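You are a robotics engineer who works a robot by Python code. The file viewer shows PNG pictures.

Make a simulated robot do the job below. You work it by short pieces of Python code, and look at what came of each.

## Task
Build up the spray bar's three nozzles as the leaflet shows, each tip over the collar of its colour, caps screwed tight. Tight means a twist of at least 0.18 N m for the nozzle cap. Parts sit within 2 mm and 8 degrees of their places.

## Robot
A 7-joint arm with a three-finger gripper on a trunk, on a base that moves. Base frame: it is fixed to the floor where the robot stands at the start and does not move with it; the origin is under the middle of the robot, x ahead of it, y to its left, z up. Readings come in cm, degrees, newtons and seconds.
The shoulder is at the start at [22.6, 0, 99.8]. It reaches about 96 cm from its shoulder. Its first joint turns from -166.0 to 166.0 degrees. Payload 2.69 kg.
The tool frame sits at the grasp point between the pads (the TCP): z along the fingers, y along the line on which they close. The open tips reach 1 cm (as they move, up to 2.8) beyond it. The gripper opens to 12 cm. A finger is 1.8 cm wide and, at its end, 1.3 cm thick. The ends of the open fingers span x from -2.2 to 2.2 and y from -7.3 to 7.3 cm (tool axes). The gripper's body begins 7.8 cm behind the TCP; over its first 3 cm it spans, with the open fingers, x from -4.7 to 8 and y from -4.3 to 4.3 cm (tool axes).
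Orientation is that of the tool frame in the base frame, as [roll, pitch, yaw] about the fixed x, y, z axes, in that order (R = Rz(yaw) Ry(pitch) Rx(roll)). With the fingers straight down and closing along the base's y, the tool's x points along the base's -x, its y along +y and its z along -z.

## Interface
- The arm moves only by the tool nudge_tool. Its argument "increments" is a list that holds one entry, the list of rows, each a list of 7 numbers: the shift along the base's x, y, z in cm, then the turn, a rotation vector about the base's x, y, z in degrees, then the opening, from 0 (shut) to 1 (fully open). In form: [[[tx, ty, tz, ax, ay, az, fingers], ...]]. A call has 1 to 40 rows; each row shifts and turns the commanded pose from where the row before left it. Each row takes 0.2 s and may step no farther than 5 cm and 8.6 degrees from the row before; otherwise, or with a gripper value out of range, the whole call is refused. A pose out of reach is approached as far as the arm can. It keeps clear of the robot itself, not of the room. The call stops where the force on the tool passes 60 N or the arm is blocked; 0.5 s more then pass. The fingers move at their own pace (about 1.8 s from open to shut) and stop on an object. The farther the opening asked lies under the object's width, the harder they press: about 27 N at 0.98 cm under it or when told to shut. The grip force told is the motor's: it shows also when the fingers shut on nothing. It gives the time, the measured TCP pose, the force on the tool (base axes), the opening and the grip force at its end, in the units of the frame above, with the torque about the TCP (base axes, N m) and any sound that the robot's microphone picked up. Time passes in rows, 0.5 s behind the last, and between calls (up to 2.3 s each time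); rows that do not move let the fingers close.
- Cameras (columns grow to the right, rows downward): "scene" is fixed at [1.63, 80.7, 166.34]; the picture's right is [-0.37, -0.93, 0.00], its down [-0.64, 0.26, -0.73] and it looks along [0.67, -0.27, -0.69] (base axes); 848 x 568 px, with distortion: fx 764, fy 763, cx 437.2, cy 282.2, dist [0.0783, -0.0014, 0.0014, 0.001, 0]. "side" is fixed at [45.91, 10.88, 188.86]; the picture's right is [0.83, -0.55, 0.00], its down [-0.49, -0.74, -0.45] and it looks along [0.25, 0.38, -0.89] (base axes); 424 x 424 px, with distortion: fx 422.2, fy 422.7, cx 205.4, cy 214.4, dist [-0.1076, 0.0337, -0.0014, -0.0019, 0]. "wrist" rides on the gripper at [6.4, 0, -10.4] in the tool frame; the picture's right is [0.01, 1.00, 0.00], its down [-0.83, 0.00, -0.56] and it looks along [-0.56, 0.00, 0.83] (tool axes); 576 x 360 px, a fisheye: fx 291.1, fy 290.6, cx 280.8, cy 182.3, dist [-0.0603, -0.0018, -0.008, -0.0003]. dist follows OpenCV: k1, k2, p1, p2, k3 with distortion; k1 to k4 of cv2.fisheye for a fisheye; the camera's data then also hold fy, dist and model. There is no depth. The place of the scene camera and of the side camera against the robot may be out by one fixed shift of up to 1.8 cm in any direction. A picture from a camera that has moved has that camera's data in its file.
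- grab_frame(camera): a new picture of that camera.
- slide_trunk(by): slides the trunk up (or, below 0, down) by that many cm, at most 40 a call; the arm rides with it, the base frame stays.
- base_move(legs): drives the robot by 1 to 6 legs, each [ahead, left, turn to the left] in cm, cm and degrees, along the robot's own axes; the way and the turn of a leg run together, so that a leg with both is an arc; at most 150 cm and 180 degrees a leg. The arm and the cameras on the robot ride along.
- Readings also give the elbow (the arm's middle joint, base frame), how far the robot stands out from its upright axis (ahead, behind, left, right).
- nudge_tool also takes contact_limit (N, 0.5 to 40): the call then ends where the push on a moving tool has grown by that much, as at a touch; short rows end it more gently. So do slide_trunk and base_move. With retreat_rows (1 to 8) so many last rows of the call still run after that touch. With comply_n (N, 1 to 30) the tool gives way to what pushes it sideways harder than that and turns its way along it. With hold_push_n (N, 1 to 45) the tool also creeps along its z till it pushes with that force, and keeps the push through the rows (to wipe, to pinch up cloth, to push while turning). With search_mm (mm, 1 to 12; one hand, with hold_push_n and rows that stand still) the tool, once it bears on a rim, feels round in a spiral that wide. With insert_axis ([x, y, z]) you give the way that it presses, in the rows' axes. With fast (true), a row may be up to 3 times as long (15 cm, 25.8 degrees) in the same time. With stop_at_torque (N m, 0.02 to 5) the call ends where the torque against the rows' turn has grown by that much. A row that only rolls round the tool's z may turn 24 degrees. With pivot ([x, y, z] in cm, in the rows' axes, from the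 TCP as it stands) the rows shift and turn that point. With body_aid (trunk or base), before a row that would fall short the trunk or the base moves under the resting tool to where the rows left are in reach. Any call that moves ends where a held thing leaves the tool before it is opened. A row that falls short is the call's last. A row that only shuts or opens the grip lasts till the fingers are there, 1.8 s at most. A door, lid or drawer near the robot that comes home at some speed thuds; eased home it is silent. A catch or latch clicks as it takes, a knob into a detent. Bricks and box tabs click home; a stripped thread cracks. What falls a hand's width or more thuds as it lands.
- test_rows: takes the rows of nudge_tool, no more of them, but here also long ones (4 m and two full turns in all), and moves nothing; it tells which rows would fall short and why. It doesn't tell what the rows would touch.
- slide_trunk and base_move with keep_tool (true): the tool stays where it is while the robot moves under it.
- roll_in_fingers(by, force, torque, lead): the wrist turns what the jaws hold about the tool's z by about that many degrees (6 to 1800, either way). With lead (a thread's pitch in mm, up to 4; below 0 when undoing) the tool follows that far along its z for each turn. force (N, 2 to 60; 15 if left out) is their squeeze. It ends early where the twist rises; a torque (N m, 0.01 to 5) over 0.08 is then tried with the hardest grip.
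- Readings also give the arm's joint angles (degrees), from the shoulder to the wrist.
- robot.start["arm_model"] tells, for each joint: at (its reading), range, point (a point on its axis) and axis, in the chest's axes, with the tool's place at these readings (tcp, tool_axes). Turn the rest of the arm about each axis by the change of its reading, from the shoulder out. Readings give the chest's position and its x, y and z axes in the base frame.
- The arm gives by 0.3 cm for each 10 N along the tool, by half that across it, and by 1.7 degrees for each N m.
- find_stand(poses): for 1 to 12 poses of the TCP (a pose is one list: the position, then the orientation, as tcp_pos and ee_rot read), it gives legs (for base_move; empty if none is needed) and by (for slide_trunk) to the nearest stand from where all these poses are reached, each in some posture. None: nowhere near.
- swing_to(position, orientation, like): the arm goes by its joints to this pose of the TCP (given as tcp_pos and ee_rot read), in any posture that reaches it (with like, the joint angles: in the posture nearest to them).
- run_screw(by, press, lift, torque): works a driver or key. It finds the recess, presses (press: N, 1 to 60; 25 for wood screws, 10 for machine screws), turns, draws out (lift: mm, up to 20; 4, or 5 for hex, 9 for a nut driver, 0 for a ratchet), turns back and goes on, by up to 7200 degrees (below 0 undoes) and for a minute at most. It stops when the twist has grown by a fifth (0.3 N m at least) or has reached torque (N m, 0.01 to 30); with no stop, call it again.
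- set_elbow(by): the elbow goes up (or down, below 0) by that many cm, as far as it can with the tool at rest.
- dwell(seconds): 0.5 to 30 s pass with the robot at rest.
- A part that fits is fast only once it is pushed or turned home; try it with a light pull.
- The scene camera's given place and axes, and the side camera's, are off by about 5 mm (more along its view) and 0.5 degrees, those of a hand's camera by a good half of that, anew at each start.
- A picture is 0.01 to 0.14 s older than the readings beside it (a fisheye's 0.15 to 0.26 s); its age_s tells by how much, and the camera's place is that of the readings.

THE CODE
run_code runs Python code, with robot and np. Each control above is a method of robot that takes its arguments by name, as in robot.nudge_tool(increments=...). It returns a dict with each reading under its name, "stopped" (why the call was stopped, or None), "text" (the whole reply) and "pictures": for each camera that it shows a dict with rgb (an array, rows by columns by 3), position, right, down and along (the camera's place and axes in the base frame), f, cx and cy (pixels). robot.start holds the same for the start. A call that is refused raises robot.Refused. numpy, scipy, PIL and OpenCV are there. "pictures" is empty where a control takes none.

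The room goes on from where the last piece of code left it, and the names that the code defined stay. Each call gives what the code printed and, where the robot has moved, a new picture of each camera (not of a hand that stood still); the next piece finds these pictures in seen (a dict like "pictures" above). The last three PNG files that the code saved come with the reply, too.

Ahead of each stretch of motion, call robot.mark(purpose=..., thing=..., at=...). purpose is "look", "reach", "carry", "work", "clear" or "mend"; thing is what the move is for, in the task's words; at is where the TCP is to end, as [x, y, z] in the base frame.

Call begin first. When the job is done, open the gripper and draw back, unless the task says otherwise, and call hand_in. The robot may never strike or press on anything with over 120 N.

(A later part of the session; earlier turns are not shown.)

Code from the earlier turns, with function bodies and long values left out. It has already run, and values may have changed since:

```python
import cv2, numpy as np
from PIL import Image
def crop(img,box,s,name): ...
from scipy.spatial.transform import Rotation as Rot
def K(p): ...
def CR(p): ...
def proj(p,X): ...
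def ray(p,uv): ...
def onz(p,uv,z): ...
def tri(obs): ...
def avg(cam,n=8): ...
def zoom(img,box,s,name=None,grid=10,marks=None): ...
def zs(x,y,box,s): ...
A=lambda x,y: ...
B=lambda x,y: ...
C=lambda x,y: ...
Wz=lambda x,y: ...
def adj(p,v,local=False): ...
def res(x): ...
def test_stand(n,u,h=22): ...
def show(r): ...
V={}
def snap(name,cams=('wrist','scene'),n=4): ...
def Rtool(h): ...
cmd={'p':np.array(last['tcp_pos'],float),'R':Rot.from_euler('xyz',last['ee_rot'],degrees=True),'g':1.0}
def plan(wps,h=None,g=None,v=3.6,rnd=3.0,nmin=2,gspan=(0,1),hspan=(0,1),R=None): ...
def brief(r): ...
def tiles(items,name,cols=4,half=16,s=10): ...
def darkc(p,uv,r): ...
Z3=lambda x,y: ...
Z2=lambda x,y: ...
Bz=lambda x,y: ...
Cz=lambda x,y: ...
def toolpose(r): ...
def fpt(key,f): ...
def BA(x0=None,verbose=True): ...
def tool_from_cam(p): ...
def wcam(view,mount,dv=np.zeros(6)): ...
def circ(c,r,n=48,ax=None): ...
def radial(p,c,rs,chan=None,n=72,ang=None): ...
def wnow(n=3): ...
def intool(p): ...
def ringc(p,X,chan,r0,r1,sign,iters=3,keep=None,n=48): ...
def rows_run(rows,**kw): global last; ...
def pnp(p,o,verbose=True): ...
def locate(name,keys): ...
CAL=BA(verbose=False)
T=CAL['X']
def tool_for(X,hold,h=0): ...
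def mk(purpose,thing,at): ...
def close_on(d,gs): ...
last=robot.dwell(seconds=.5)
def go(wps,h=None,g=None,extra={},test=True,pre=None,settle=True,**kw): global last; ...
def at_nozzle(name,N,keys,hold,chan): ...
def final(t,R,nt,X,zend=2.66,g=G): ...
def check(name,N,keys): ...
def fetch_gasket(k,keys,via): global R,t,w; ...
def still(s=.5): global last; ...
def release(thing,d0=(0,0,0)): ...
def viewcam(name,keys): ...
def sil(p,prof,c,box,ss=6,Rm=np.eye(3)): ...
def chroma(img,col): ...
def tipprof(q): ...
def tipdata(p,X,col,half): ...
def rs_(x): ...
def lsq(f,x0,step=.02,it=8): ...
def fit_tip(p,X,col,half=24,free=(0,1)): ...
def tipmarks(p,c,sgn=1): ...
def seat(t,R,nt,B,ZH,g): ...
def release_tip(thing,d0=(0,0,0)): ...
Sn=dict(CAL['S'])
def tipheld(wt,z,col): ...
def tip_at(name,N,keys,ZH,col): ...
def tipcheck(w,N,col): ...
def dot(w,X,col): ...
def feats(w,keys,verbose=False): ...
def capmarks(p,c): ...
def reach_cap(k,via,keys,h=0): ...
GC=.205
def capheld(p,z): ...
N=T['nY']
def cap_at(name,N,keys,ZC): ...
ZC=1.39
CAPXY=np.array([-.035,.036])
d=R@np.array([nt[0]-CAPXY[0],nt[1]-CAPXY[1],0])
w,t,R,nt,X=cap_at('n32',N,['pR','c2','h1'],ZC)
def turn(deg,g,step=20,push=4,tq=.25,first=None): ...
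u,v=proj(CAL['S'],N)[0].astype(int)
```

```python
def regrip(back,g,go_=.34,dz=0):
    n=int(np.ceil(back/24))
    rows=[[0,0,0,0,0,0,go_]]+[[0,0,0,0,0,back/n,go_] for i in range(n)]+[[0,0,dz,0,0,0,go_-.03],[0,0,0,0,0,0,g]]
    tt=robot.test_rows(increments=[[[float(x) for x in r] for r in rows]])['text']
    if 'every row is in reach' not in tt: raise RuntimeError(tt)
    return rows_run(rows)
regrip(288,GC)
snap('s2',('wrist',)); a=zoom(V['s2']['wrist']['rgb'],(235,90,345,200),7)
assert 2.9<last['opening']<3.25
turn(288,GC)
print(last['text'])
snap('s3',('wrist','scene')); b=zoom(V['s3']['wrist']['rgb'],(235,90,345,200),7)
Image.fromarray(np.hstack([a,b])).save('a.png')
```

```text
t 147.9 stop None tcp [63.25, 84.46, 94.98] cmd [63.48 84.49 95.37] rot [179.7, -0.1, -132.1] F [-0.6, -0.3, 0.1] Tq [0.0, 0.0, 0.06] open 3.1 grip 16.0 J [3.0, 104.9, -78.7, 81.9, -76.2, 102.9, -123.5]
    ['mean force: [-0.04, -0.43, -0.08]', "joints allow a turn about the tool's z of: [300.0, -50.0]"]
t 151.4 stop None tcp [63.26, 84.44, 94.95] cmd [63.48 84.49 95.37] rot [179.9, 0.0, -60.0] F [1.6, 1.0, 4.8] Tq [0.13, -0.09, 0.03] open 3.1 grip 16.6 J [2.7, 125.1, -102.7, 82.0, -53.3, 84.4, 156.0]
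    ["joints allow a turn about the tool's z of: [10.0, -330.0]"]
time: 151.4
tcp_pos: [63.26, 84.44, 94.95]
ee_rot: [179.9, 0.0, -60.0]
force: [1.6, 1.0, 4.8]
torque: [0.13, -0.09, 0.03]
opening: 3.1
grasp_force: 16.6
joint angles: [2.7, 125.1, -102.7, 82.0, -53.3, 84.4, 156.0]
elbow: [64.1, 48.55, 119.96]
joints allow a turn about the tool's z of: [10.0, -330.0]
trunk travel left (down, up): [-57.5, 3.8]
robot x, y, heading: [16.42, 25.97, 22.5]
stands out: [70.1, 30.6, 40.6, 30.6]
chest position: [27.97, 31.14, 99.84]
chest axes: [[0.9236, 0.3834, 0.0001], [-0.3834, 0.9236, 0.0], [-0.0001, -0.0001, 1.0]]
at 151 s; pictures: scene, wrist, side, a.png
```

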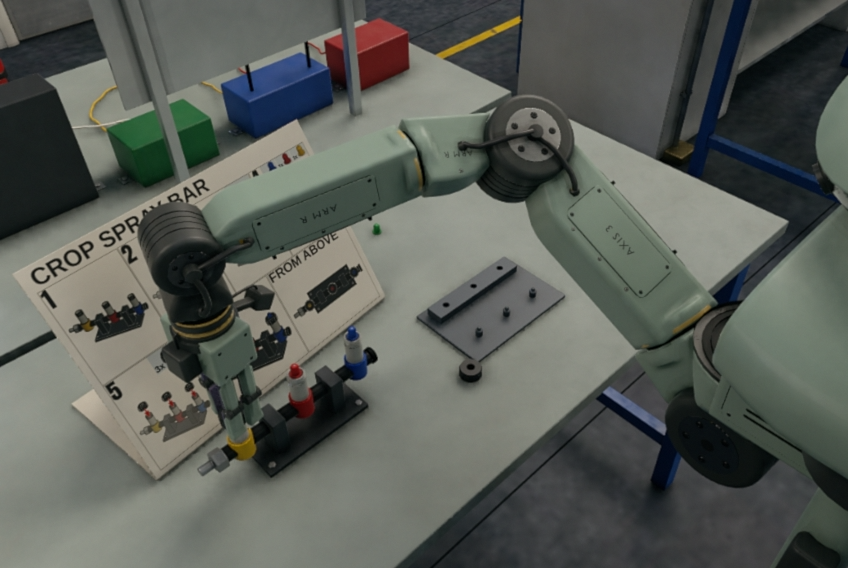

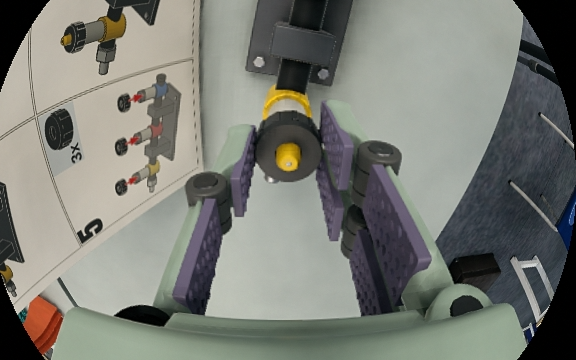

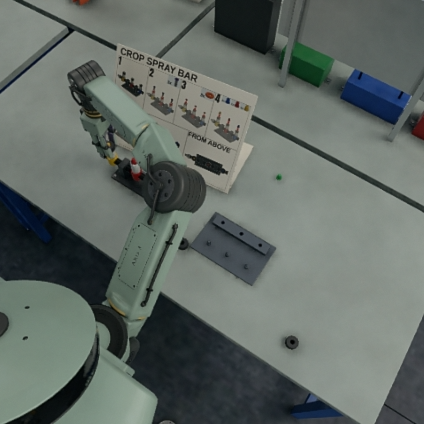

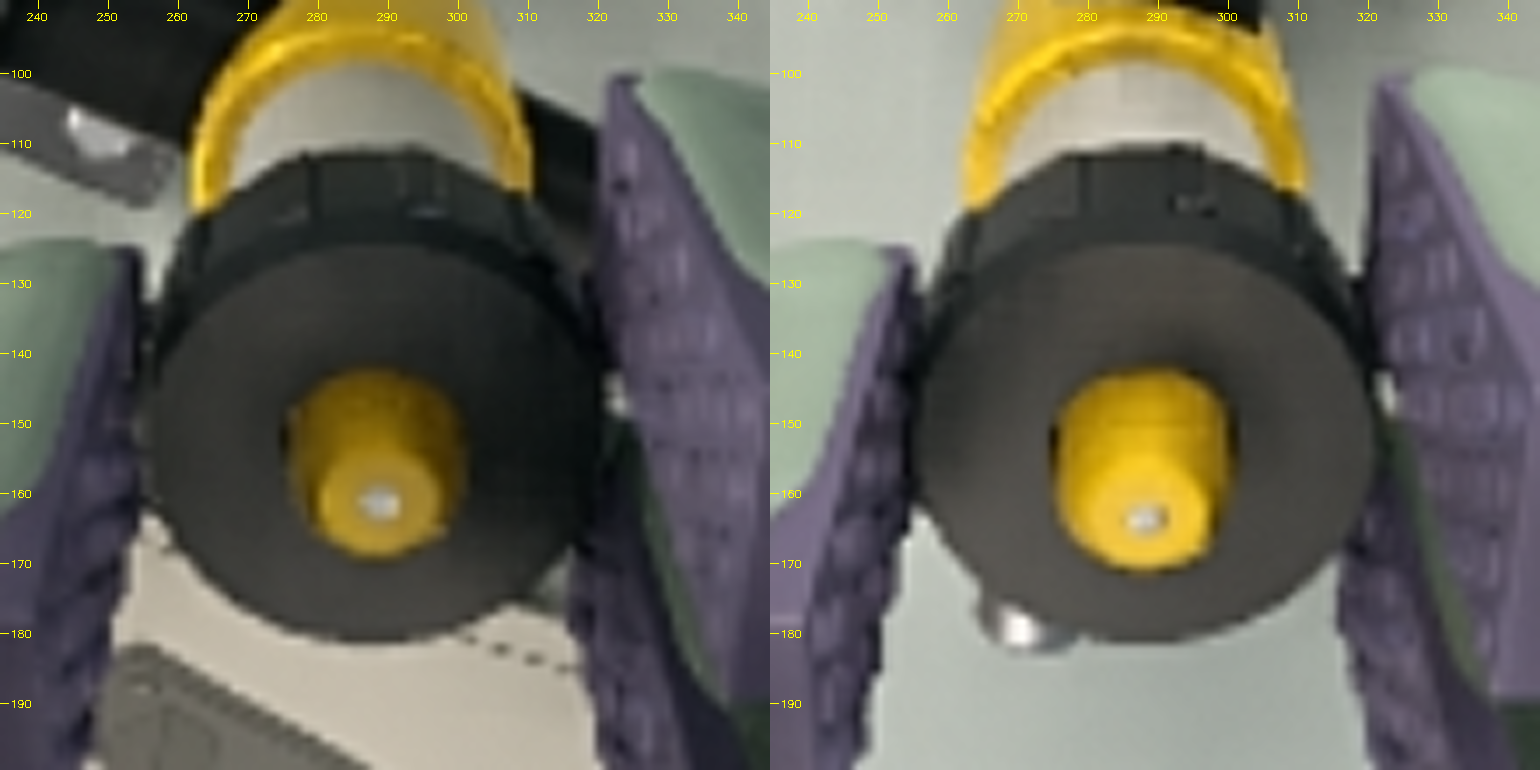

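```python
regrip(288,GC,dz=.2)
snap('s2',('wrist',)); a=zoom(V['s2']['wrist']['rgb'],(235,90,345,200),7)
assert 2.9<last['opening']<3.25
turn(288,GC,step=15,tq=.15)
print(last['text'])
snap('s3',('wrist','scene')); b=zoom(V['s3']['wrist']['rgb'],(235,90,345,200),7)
Image.fromarray(np.hstack([a,b])).save('a.png')
```

```text
t 155.9 stop None tcp [63.2, 84.37, 95.0] cmd [63.48 84.49 95.57] rot [179.7, -0.1, -132.0] F [-0.7, -0.6, 0.9] Tq [-0.02, -0.02, 0.05] open 3.04 grip 15.7 J [2.9, 103.7, -77.6, 82.0, -77.5, 103.7, -123.3]
    ["joints allow a turn about the tool's z of: [300.0, -50.0]"]
t 160.4 stop None tcp [63.29, 84.55, 94.84] cmd [63.48 84.49 95.57] rot [-180.0, 0.2, -60.3] F [1.2, 2.9, 4.0] Tq [-0.01, -0.01, 0.05] open 3.04 grip 15.5 J [2.8, 125.0, -102.8, 82.2, -53.3, 83.9, 156.2]
    ["joints allow a turn about the tool's z of: [10.0, -330.0]"]
time: 160.4
tcp_pos: [63.29, 84.55, 94.84]
ee_rot: [-180.0, 0.2, -60.3]
force: [1.2, 2.9, 4.0]
torque: [-0.01, -0.01, 0.05]
opening: 3.04
grasp_force: 15.5
joint angles: [2.8, 125.0, -102.8, 82.2, -53.3, 83.9, 156.2]
elbow: [64.41, 48.08, 119.68]
joints allow a turn about the tool's z of: [10.0, -330.0]
trunk travel left (down, up): [-57.6, 3.8]
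robot x, y, heading: [16.42, 25.97, 22.5]
stands out: [70.2, 30.6, 40.6, 30.6]
chest position: [28.01, 31.18, 99.87]
chest axes: [[0.9236, 0.3833, 0.0001], [-0.3833, 0.9236, 0.0], [-0.0001, 0.0, 1.0]]
at 160 s; pictures: scene, wrist, side, a.png
```

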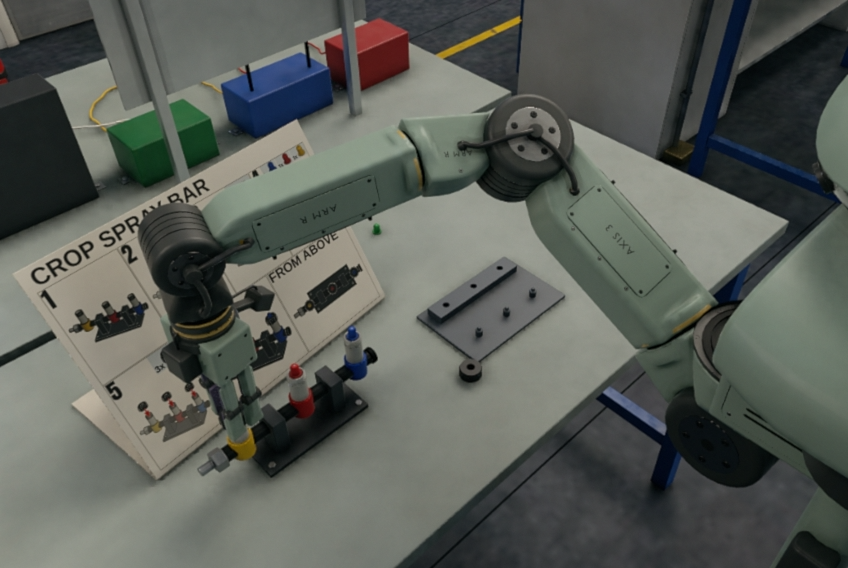

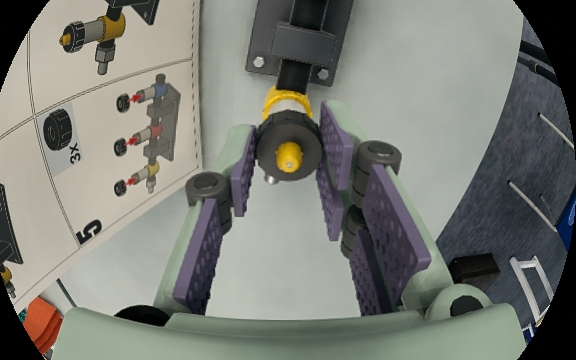

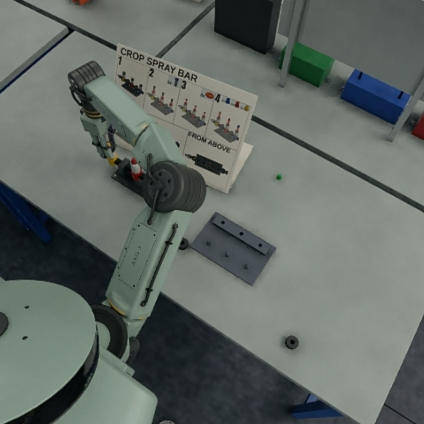

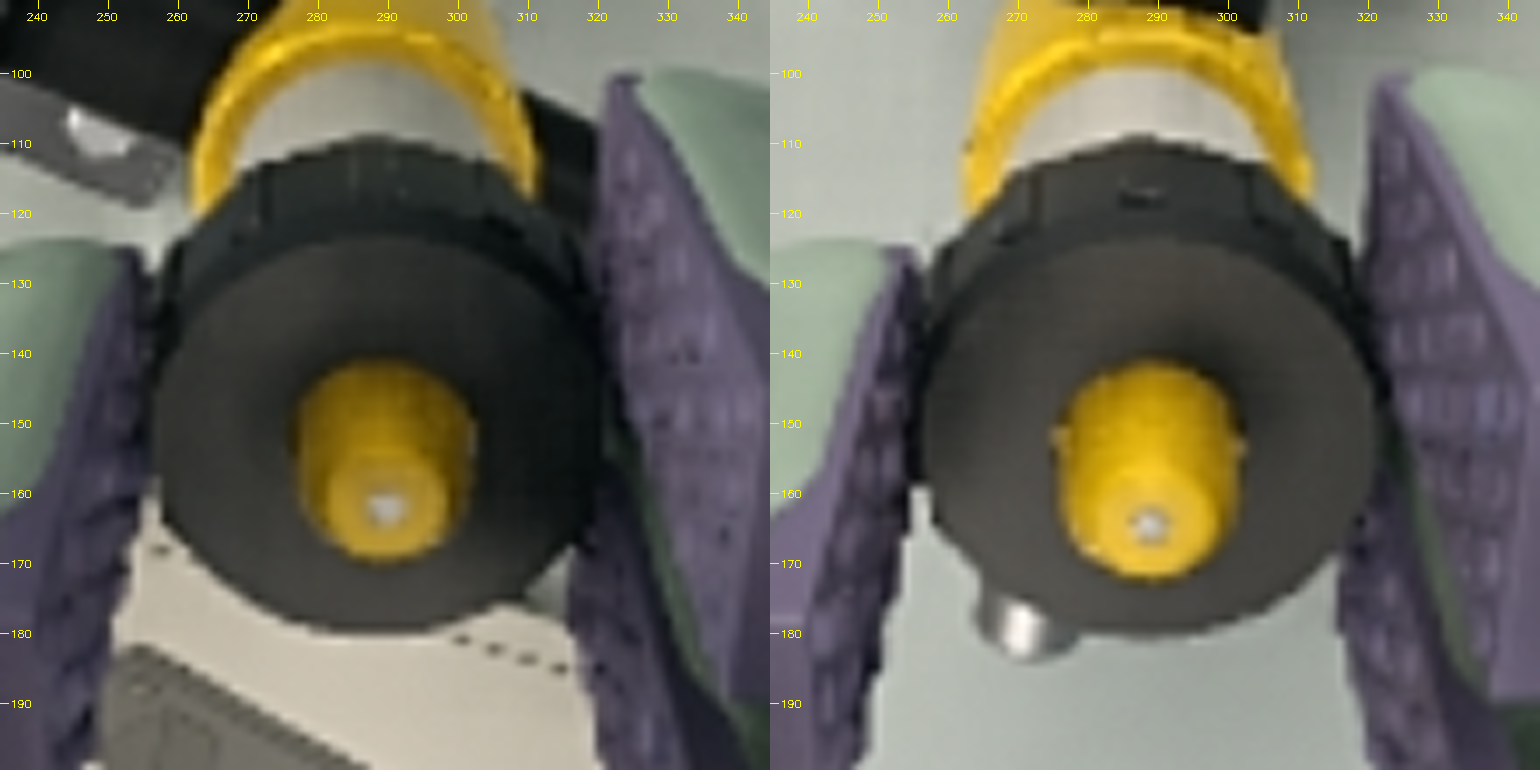

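```python
regrip(288,GC,dz=.15)
snap('s2',('wrist',)); a=zoom(V['s2']['wrist']['rgb'],(235,90,345,200),7)
assert 2.9<last['opening']<3.25
yaw0=last['ee_rot'][2]
turn(288,GC,step=15,tq=.15)
print(last['text']); print('turned',(yaw0-last['ee_rot'][2])%360)
snap('s3',('wrist','scene')); b=zoom(V['s3']['wrist']['rgb'],(235,90,345,200),7)
Image.fromarray(np.hstack([a,b])).save('a.png')
```

```text
t 164.9 stop None tcp [63.31, 84.44, 94.77] cmd [63.48 84.49 95.72] rot [179.6, -0.1, -132.1] F [-0.6, 0.6, 0.3] Tq [0.01, 0.01, 0.01] open 3.12 grip 17.1 J [3.0, 103.8, -78.0, 82.2, -77.4, 103.1, -123.4]
    ["joints allow a turn about the tool's z of: [300.0, -50.0]"]
t 169.4 stop None tcp [63.32, 84.53, 94.4] cmd [63.48 84.49 95.72] rot [179.6, 0.0, -60.0] F [-0.9, 0.2, 3.5] Tq [0.06, 0.01, 0.13] open 3.11 grip 16.3 J [2.5, 124.9, -103.3, 82.1, -53.1, 83.8, 155.8]
    ["joints allow a turn about the tool's z of: [10.0, -330.0]"]
time: 169.4
tcp_pos: [63.32, 84.53, 94.4]
ee_rot: [179.6, 0.0, -60.0]
force: [-0.9, 0.2, 3.5]
torque: [0.06, 0.01, 0.13]
opening: 3.11
grasp_force: 16.3
joint angles: [2.5, 124.9, -103.3, 82.1, -53.1, 83.8, 155.8]
elbow: [64.36, 48.54, 119.87]
joints allow a turn about the tool's z of: [10.0, -330.0]
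trunk travel left (down, up): [-57.6, 3.7]
robot x, y, heading: [16.42, 25.97, 22.5]
stands out: [70.3, 30.6, 40.7, 30.6]
chest position: [28.0, 31.17, 99.83]
chest axes: [[0.9236, 0.3834, 0.0003], [-0.3834, 0.9236, 0.0002], [-0.0002, -0.0003, 1.0]]
turned 287.9
at 169 s; pictures: scene, wrist, side, a.png
```

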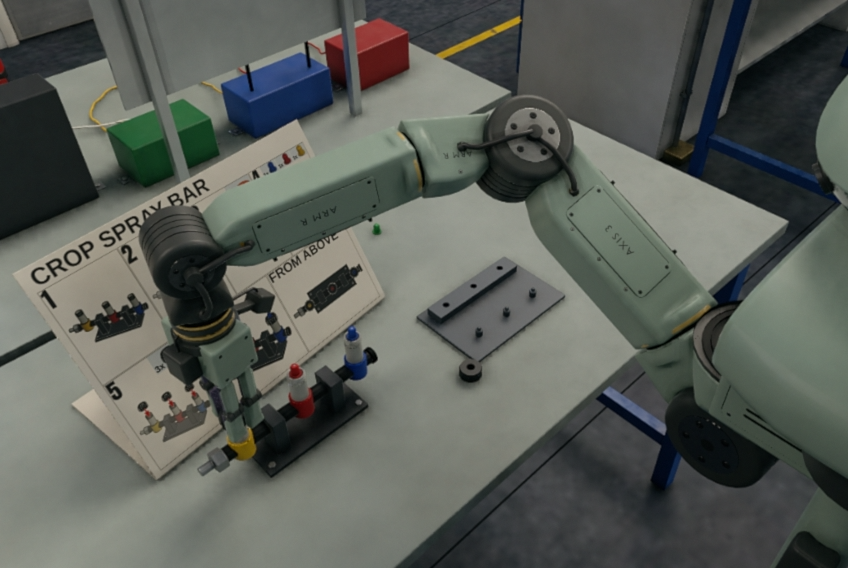

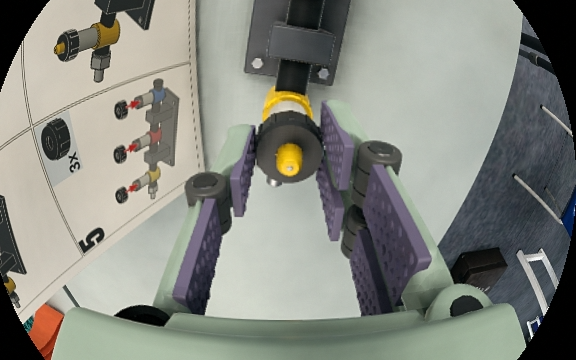

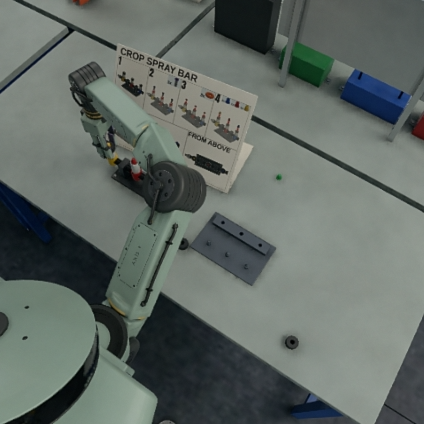

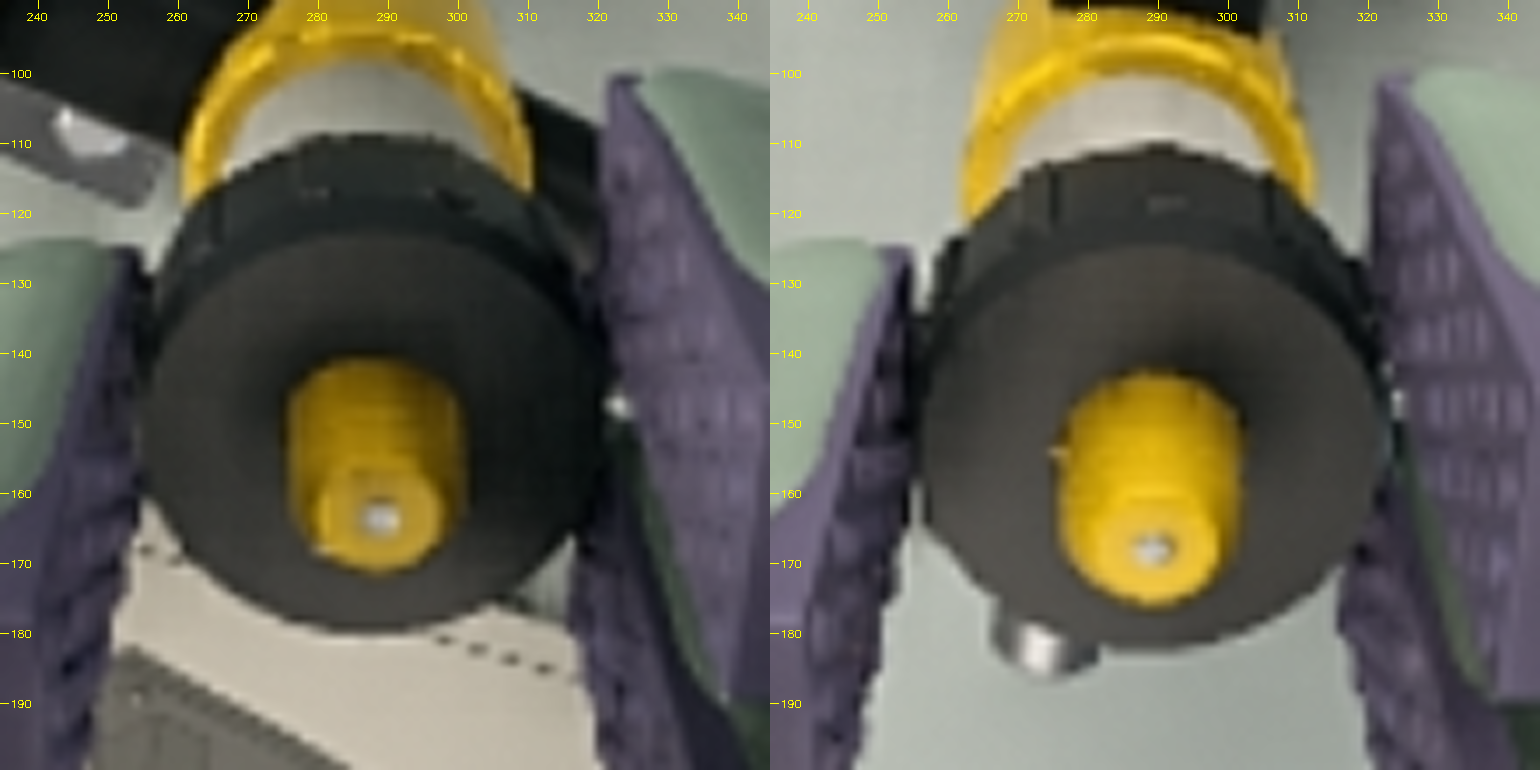

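```python
regrip(240,.1,dz=.3)
snap('s2',('wrist',)); a=zoom(V['s2']['wrist']['rgb'],(235,90,345,200),7)
yaw0=last['ee_rot'][2]
turn(60,.1,step=5,push=0,tq=.23)
print(last['text']); print('turned',(yaw0-last['ee_rot'][2])%360)
snap('s3',('wrist','scene')); b=zoom(V['s3']['wrist']['rgb'],(235,90,345,200),7)
Image.fromarray(np.hstack([a,b])).save('a.png')
```

```text
t 173.5 stop None tcp [63.34, 84.47, 94.67] cmd [63.48 84.49 96.02] rot [179.8, 0.1, 179.9] F [-0.3, 0.8, 0.1] Tq [0.01, -0.01, -0.01] open 3.09 grip 27.0 J [3.1, 103.7, -77.9, 82.5, -77.7, 103.3, -75.1]
    ["joints allow a turn about the tool's z of: [250.0, -90.0]"]
t 174.4 stop stopped in row 3: the torque grew by the amount asked; the commanded pose is now the measured one tcp [63.29, 84.47, 94.68] cmd [63.29 84.47 94.68] rot [179.9, -0.1, 176.4] F [-1.2, 0.1, -0.8] Tq [-0.01, -0.01, -0.07] open 3.07 grip 26.8 J [3.0, 103.9, -78.2, 82.4, -77.4, 103.2, -71.6]
    ["joints allow a turn about the tool's z of: [250.0, -100.0]", 'stopped in row 3: the torque grew by the amount asked; the commanded pose is now the measured one']
time: 174.4
tcp_pos: [63.29, 84.47, 94.68]
ee_rot: [179.9, -0.1, 176.4]
force: [-1.2, 0.1, -0.8]
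torque: [-0.01, -0.01, -0.07]
opening: 3.07
grasp_force: 26.8
joint angles: [3.0, 103.9, -78.2, 82.4, -77.4, 103.2, -71.6]
elbow: [68.92, 49.56, 109.15]
joints allow a turn about the tool's z of: [250.0, -100.0]
trunk travel left (down, up): [-57.6, 3.8]
robot x, y, heading: [16.42, 25.97, 22.5]
stands out: [70.5, 30.6, 40.6, 30.6]
chest position: [28.09, 31.0, 99.89]
chest axes: [[0.9236, 0.3834, 0.0001], [-0.3834, 0.9236, 0.0], [-0.0001, 0.0, 1.0]]
stopped in row 3: the torque grew by the amount asked; the commanded pose is now the measured one
turned 3.5
at 174 s; pictures: scene, wrist, side, a.png
```

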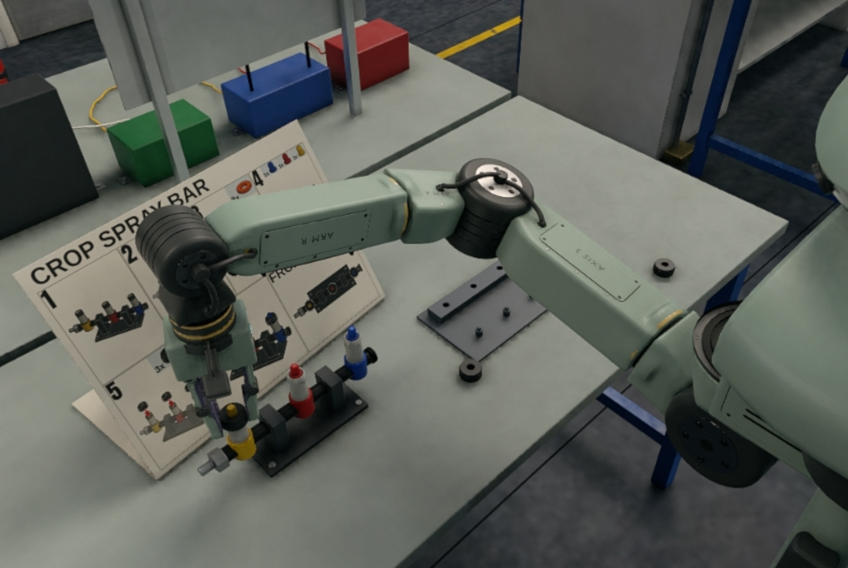

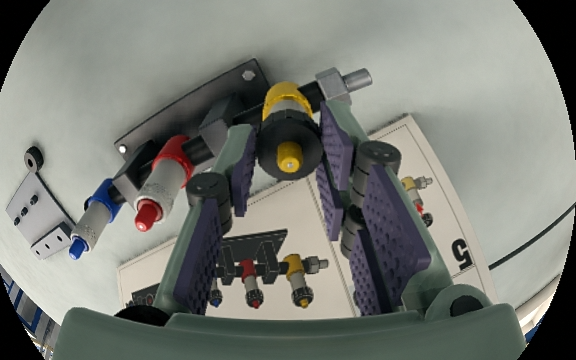

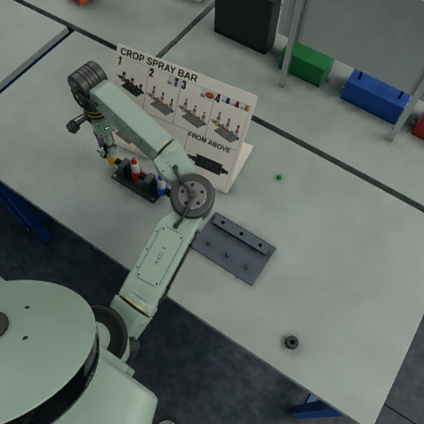

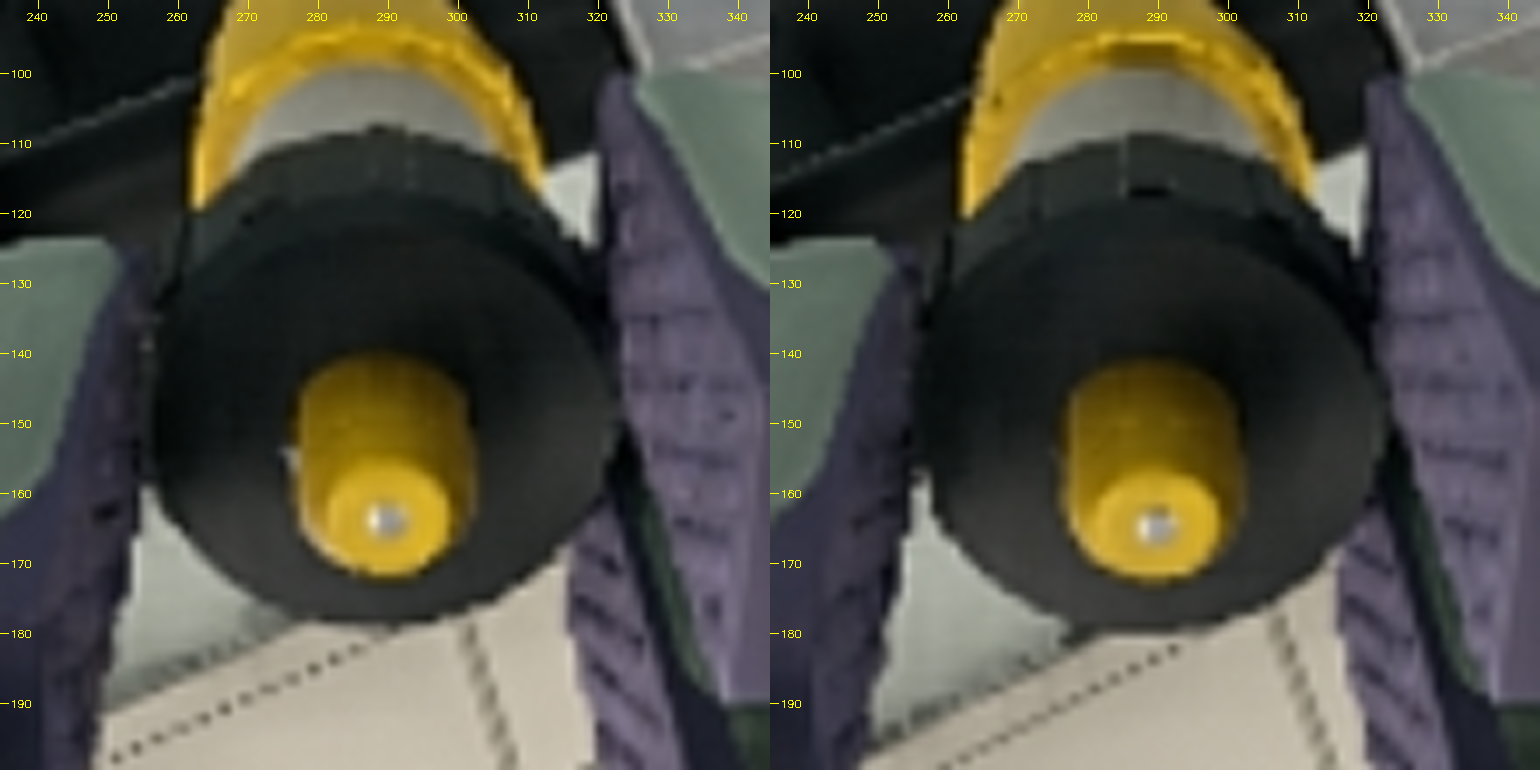

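```python
yaw0=last['ee_rot'][2]
turn(21,.1,step=3,push=0,tq=.37)
print('turned',(yaw0-last['ee_rot'][2])%360)
snap('s3',('wrist','scene')); b2=zoom(V['s3']['wrist']['rgb'],(235,90,345,200),7)
Image.fromarray(np.hstack([b,b2])).save('a.png')
```

```text
t 177.6 stop stopped in row 7: the torque grew by the amount asked; the commanded pose is now the measured one tcp [63.22, 84.5, 94.74] cmd [63.22 84.5  94.74] rot [179.8, -0.6, 157.6] F [-1.3, 0.4, -0.1] Tq [0.02, 0.01, -0.15] open 3.07 grip 26.8 J [3.4, 104.8, -79.2, 82.4, -76.1, 101.9, -53.1]
    ["joints allow a turn about the tool's z of: [230.0, -120.0]", 'stopped in row 7: the torque grew by the amount asked; the commanded pose is now the measured one']
turned 18.80000000000001
at 178 s; pictures: scene, wrist, side, a.png
```

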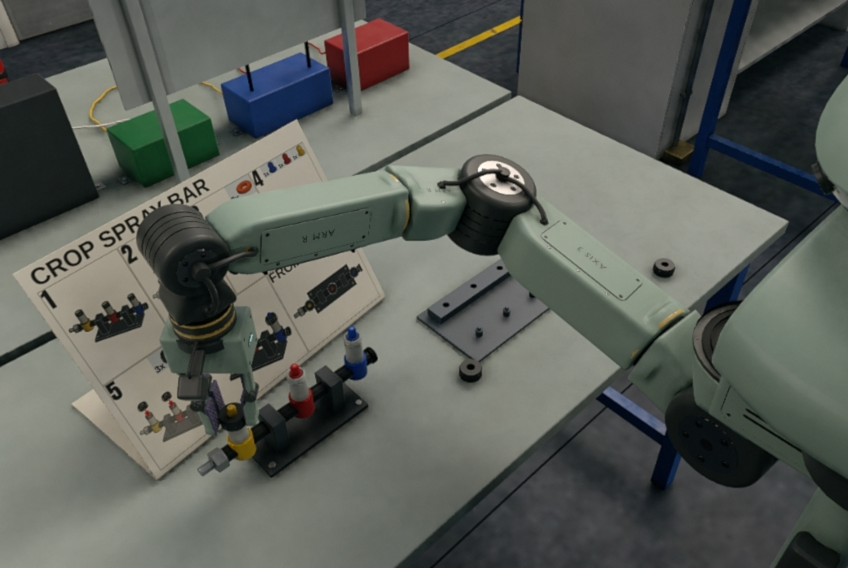

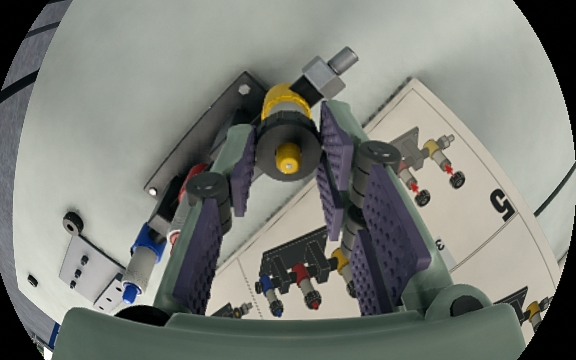

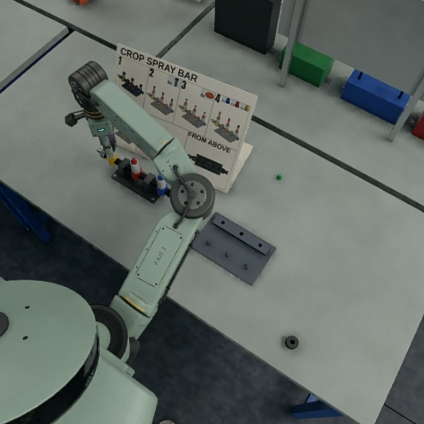

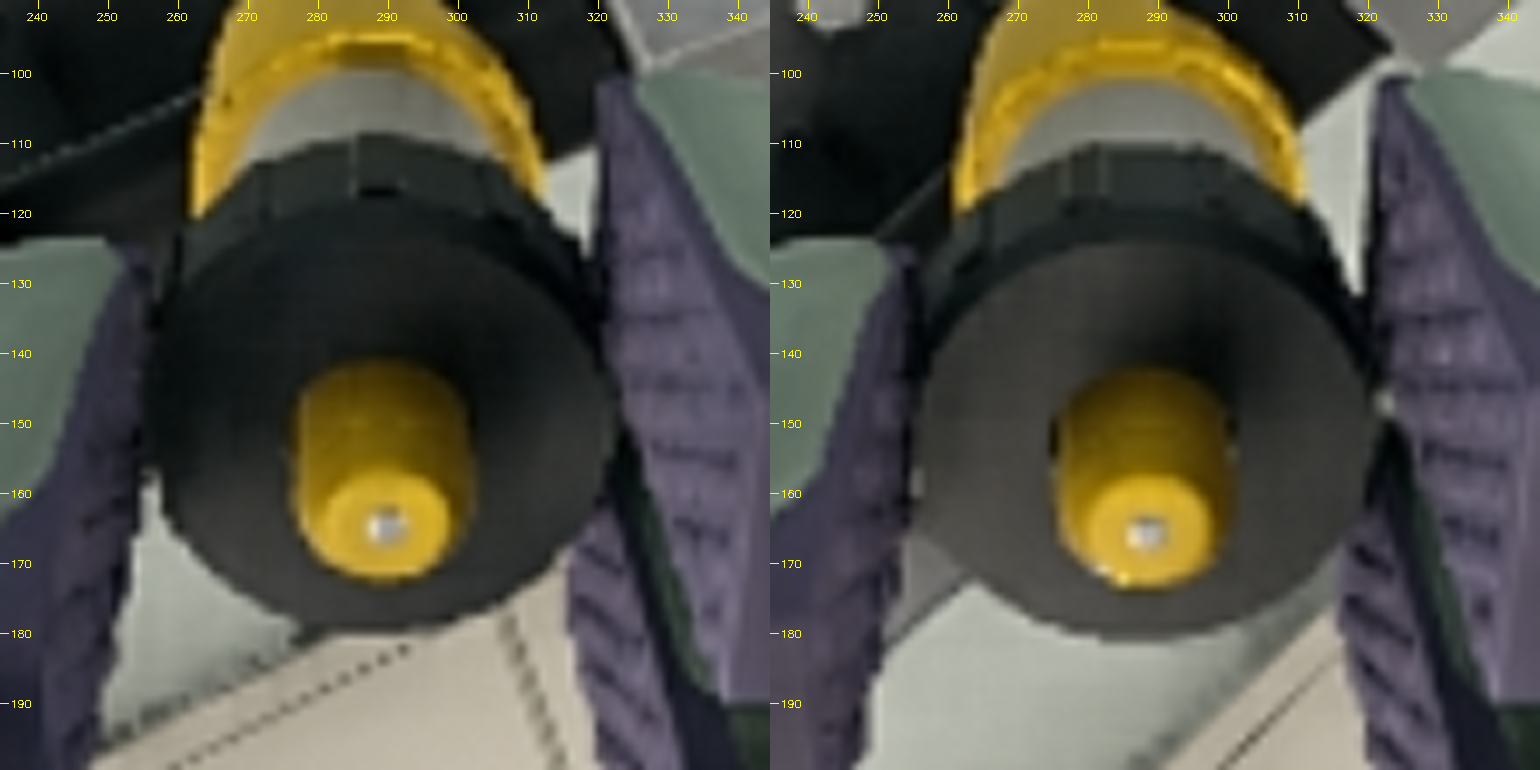

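```python
cmd['R']=Rot.from_euler('xyz',last['ee_rot'],degrees=True)
rows_run([[0,0,0,0,0,-2.5,.1]]*3)
print(last['text'])
snap('s3',('wrist',)); b3=zoom(V['s3']['wrist']['rgb'],(235,90,345,200),7)
Image.fromarray(np.hstack([b2,b3])).save('a.png')
```

```text
t 178.5 stop None tcp [63.22, 84.52, 94.74] cmd [63.22 84.5  94.74] rot [179.8, -0.7, 151.5] F [-2.6, 0.6, 0.7] Tq [0.04, 0.01, 0.36] open 3.14 grip 26.9 J [3.5, 105.1, -79.5, 82.4, -75.6, 101.5, -47.1]
    ["joints allow a turn about the tool's z of: [220.0, -120.0]"]
time: 178.5
tcp_pos: [63.22, 84.52, 94.74]
ee_rot: [179.8, -0.7, 151.5]
force: [-2.6, 0.6, 0.7]
torque: [0.04, 0.01, 0.36]
opening: 3.14
grasp_force: 26.9
joint angles: [3.5, 105.1, -79.5, 82.4, -75.6, 101.5, -47.1]
elbow: [68.75, 49.14, 109.59]
joints allow a turn about the tool's z of: [220.0, -120.0]
trunk travel left (down, up): [-57.6, 3.8]
robot x, y, heading: [16.42, 25.97, 22.6]
stands out: [70.6, 30.6, 43.2, 30.6]
chest position: [28.09, 31.01, 99.89]
chest axes: [[0.9235, 0.3835, 0.0], [-0.3835, 0.9235, -0.0002], [0.0, 0.0002, 1.0]]
at 179 s; pictures: scene, wrist, side, a.png
```

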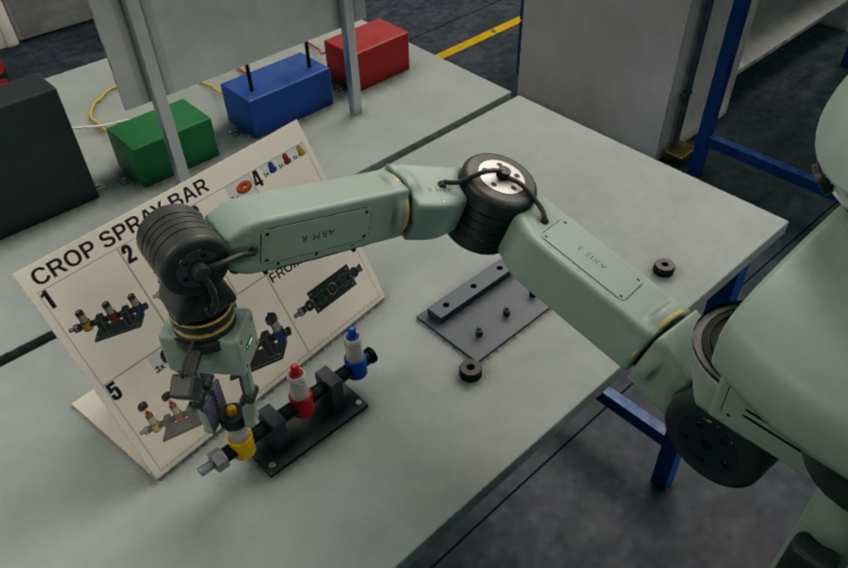

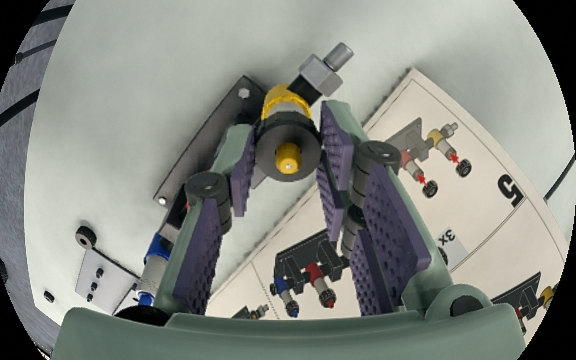

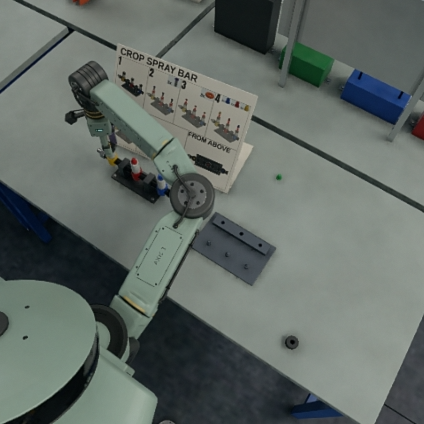

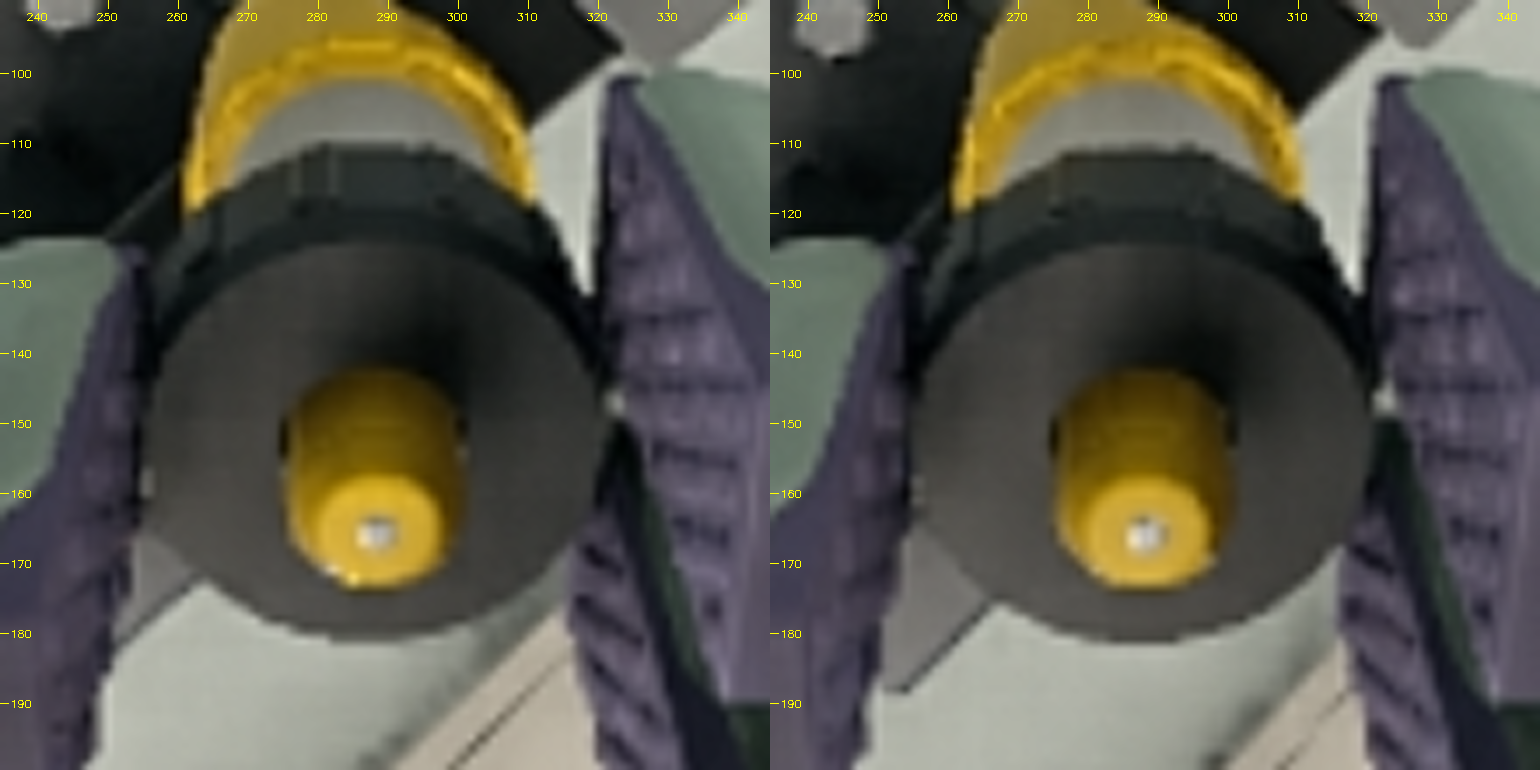

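```python
snap('pre',('scene',)); Sn['rgb']=V['pre']['scene']['rgb']
for k in('c2','c3'):
    uv,X,r,e=ringc(Sn,T[k],None,.25,.95,1,iters=5); print(k,(X-T[k]).round(2),round(r,2),round(e,3))
def let_go_cap():
    cmd['p']=np.array(last['tcp_pos'])+[.15,-.08,.05]; cmd['R']=Rot.from_euler('xyz',last['ee_rot'],degrees=True)
    mk('clear','nozzle cap',cmd['p']+[0,0,3])
    rows_run([[0,0,0,0,0,0,.36],[0,0,.6,0,0,0,.38],[0,0,1.4,0,0,0,.38],[0,0,1.4,0,0,0,.38]])
let_go_cap()
w,t,R,pt=reach_cap('c2',[cmd['p']+[0,0,1.6],[63.5,66,99.3]],['c2','h1','h2','h3'])
snap('post',('scene',)); u,v=proj(CAL['S'],T['nY'])[0].astype(int); zoom(V['post']['scene']['rgb'],(u-30,v-30,u+30,v+40),11,'b.png')
```

```text
c2 [ 0.02 -0.02  0.  ] 0.54 0.006
c3 [-0.02 -0.02  0.  ] 0.52 0.012
t 180.5 stop None tcp [63.32, 84.51, 98.08] cmd [63.37 84.44 98.19] rot [179.8, -0.3, 150.3] F [-0.6, 0.4, 0.1] Tq [-0.02, 0.02, -0.01] open 4.54 grip 0.1 J [2.5, 108.0, -78.1, 79.2, -74.0, 104.2, -47.1]
    ["joints allow a turn about the tool's z of: [220.0, -120.0]"]
t 183.7 stop None tcp [66.75, 52.2, 87.18] cmd [66.75 52.2  87.37] rot [179.9, 0.2, 179.3] F [1.0, 0.8, 0.3] Tq [0.0, 0.0, 0.01] open 4.54 grip 0.0 J [60.0, 100.2, -75.2, 131.9, -72.7, 93.9, -82.8]
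    ["joints allow a turn about the tool's z of: [260.0, -90.0]"]
h3 [150.91 300.71] [-0.08 -0.55  0.  ] 0.511 0.103 False
pnp [-0.02 -0.17  0.03 -0.   -0.01  0.01] {'c2': (-0.1, -0.0), 'h1': (0.1, 0.1), 'h2': (-0.1, -0.0)}
tool [66.87 52.2  87.17] tool-cmd [ 0.12 -0.01 -0.2 ] [179.93   0.21 179.11]
c2 in tool [0.113 0.034 3.504]
t 185.0 stop None tcp [66.66, 52.33, 85.22] cmd [66.75 52.21 85.17] rot [179.9, 0.2, 179.3] F [0.3, 0.0, 0.4] Tq [0.02, -0.04, 0.0] open 4.54 grip 0.1 J [60.0, 99.0, -77.9, 133.0, -75.4, 92.5, -82.3]
    ["joints allow a turn about the tool's z of: [260.0, -90.0]"]
pnp [-0.01  0.02 -0.03 -0.    0.    0.09] {'c2': (-0.1, -0.0), 'h1': (0.1, -0.0)}
tool [66.77 52.24 85.24] tool-cmd [0.02 0.04 0.07] [179.76   0.24 179.1 ]
c2 in tool [ 0.003 -0.013  1.569]
at 185 s; pictures: scene, wrist, side, a.png, b.png
```

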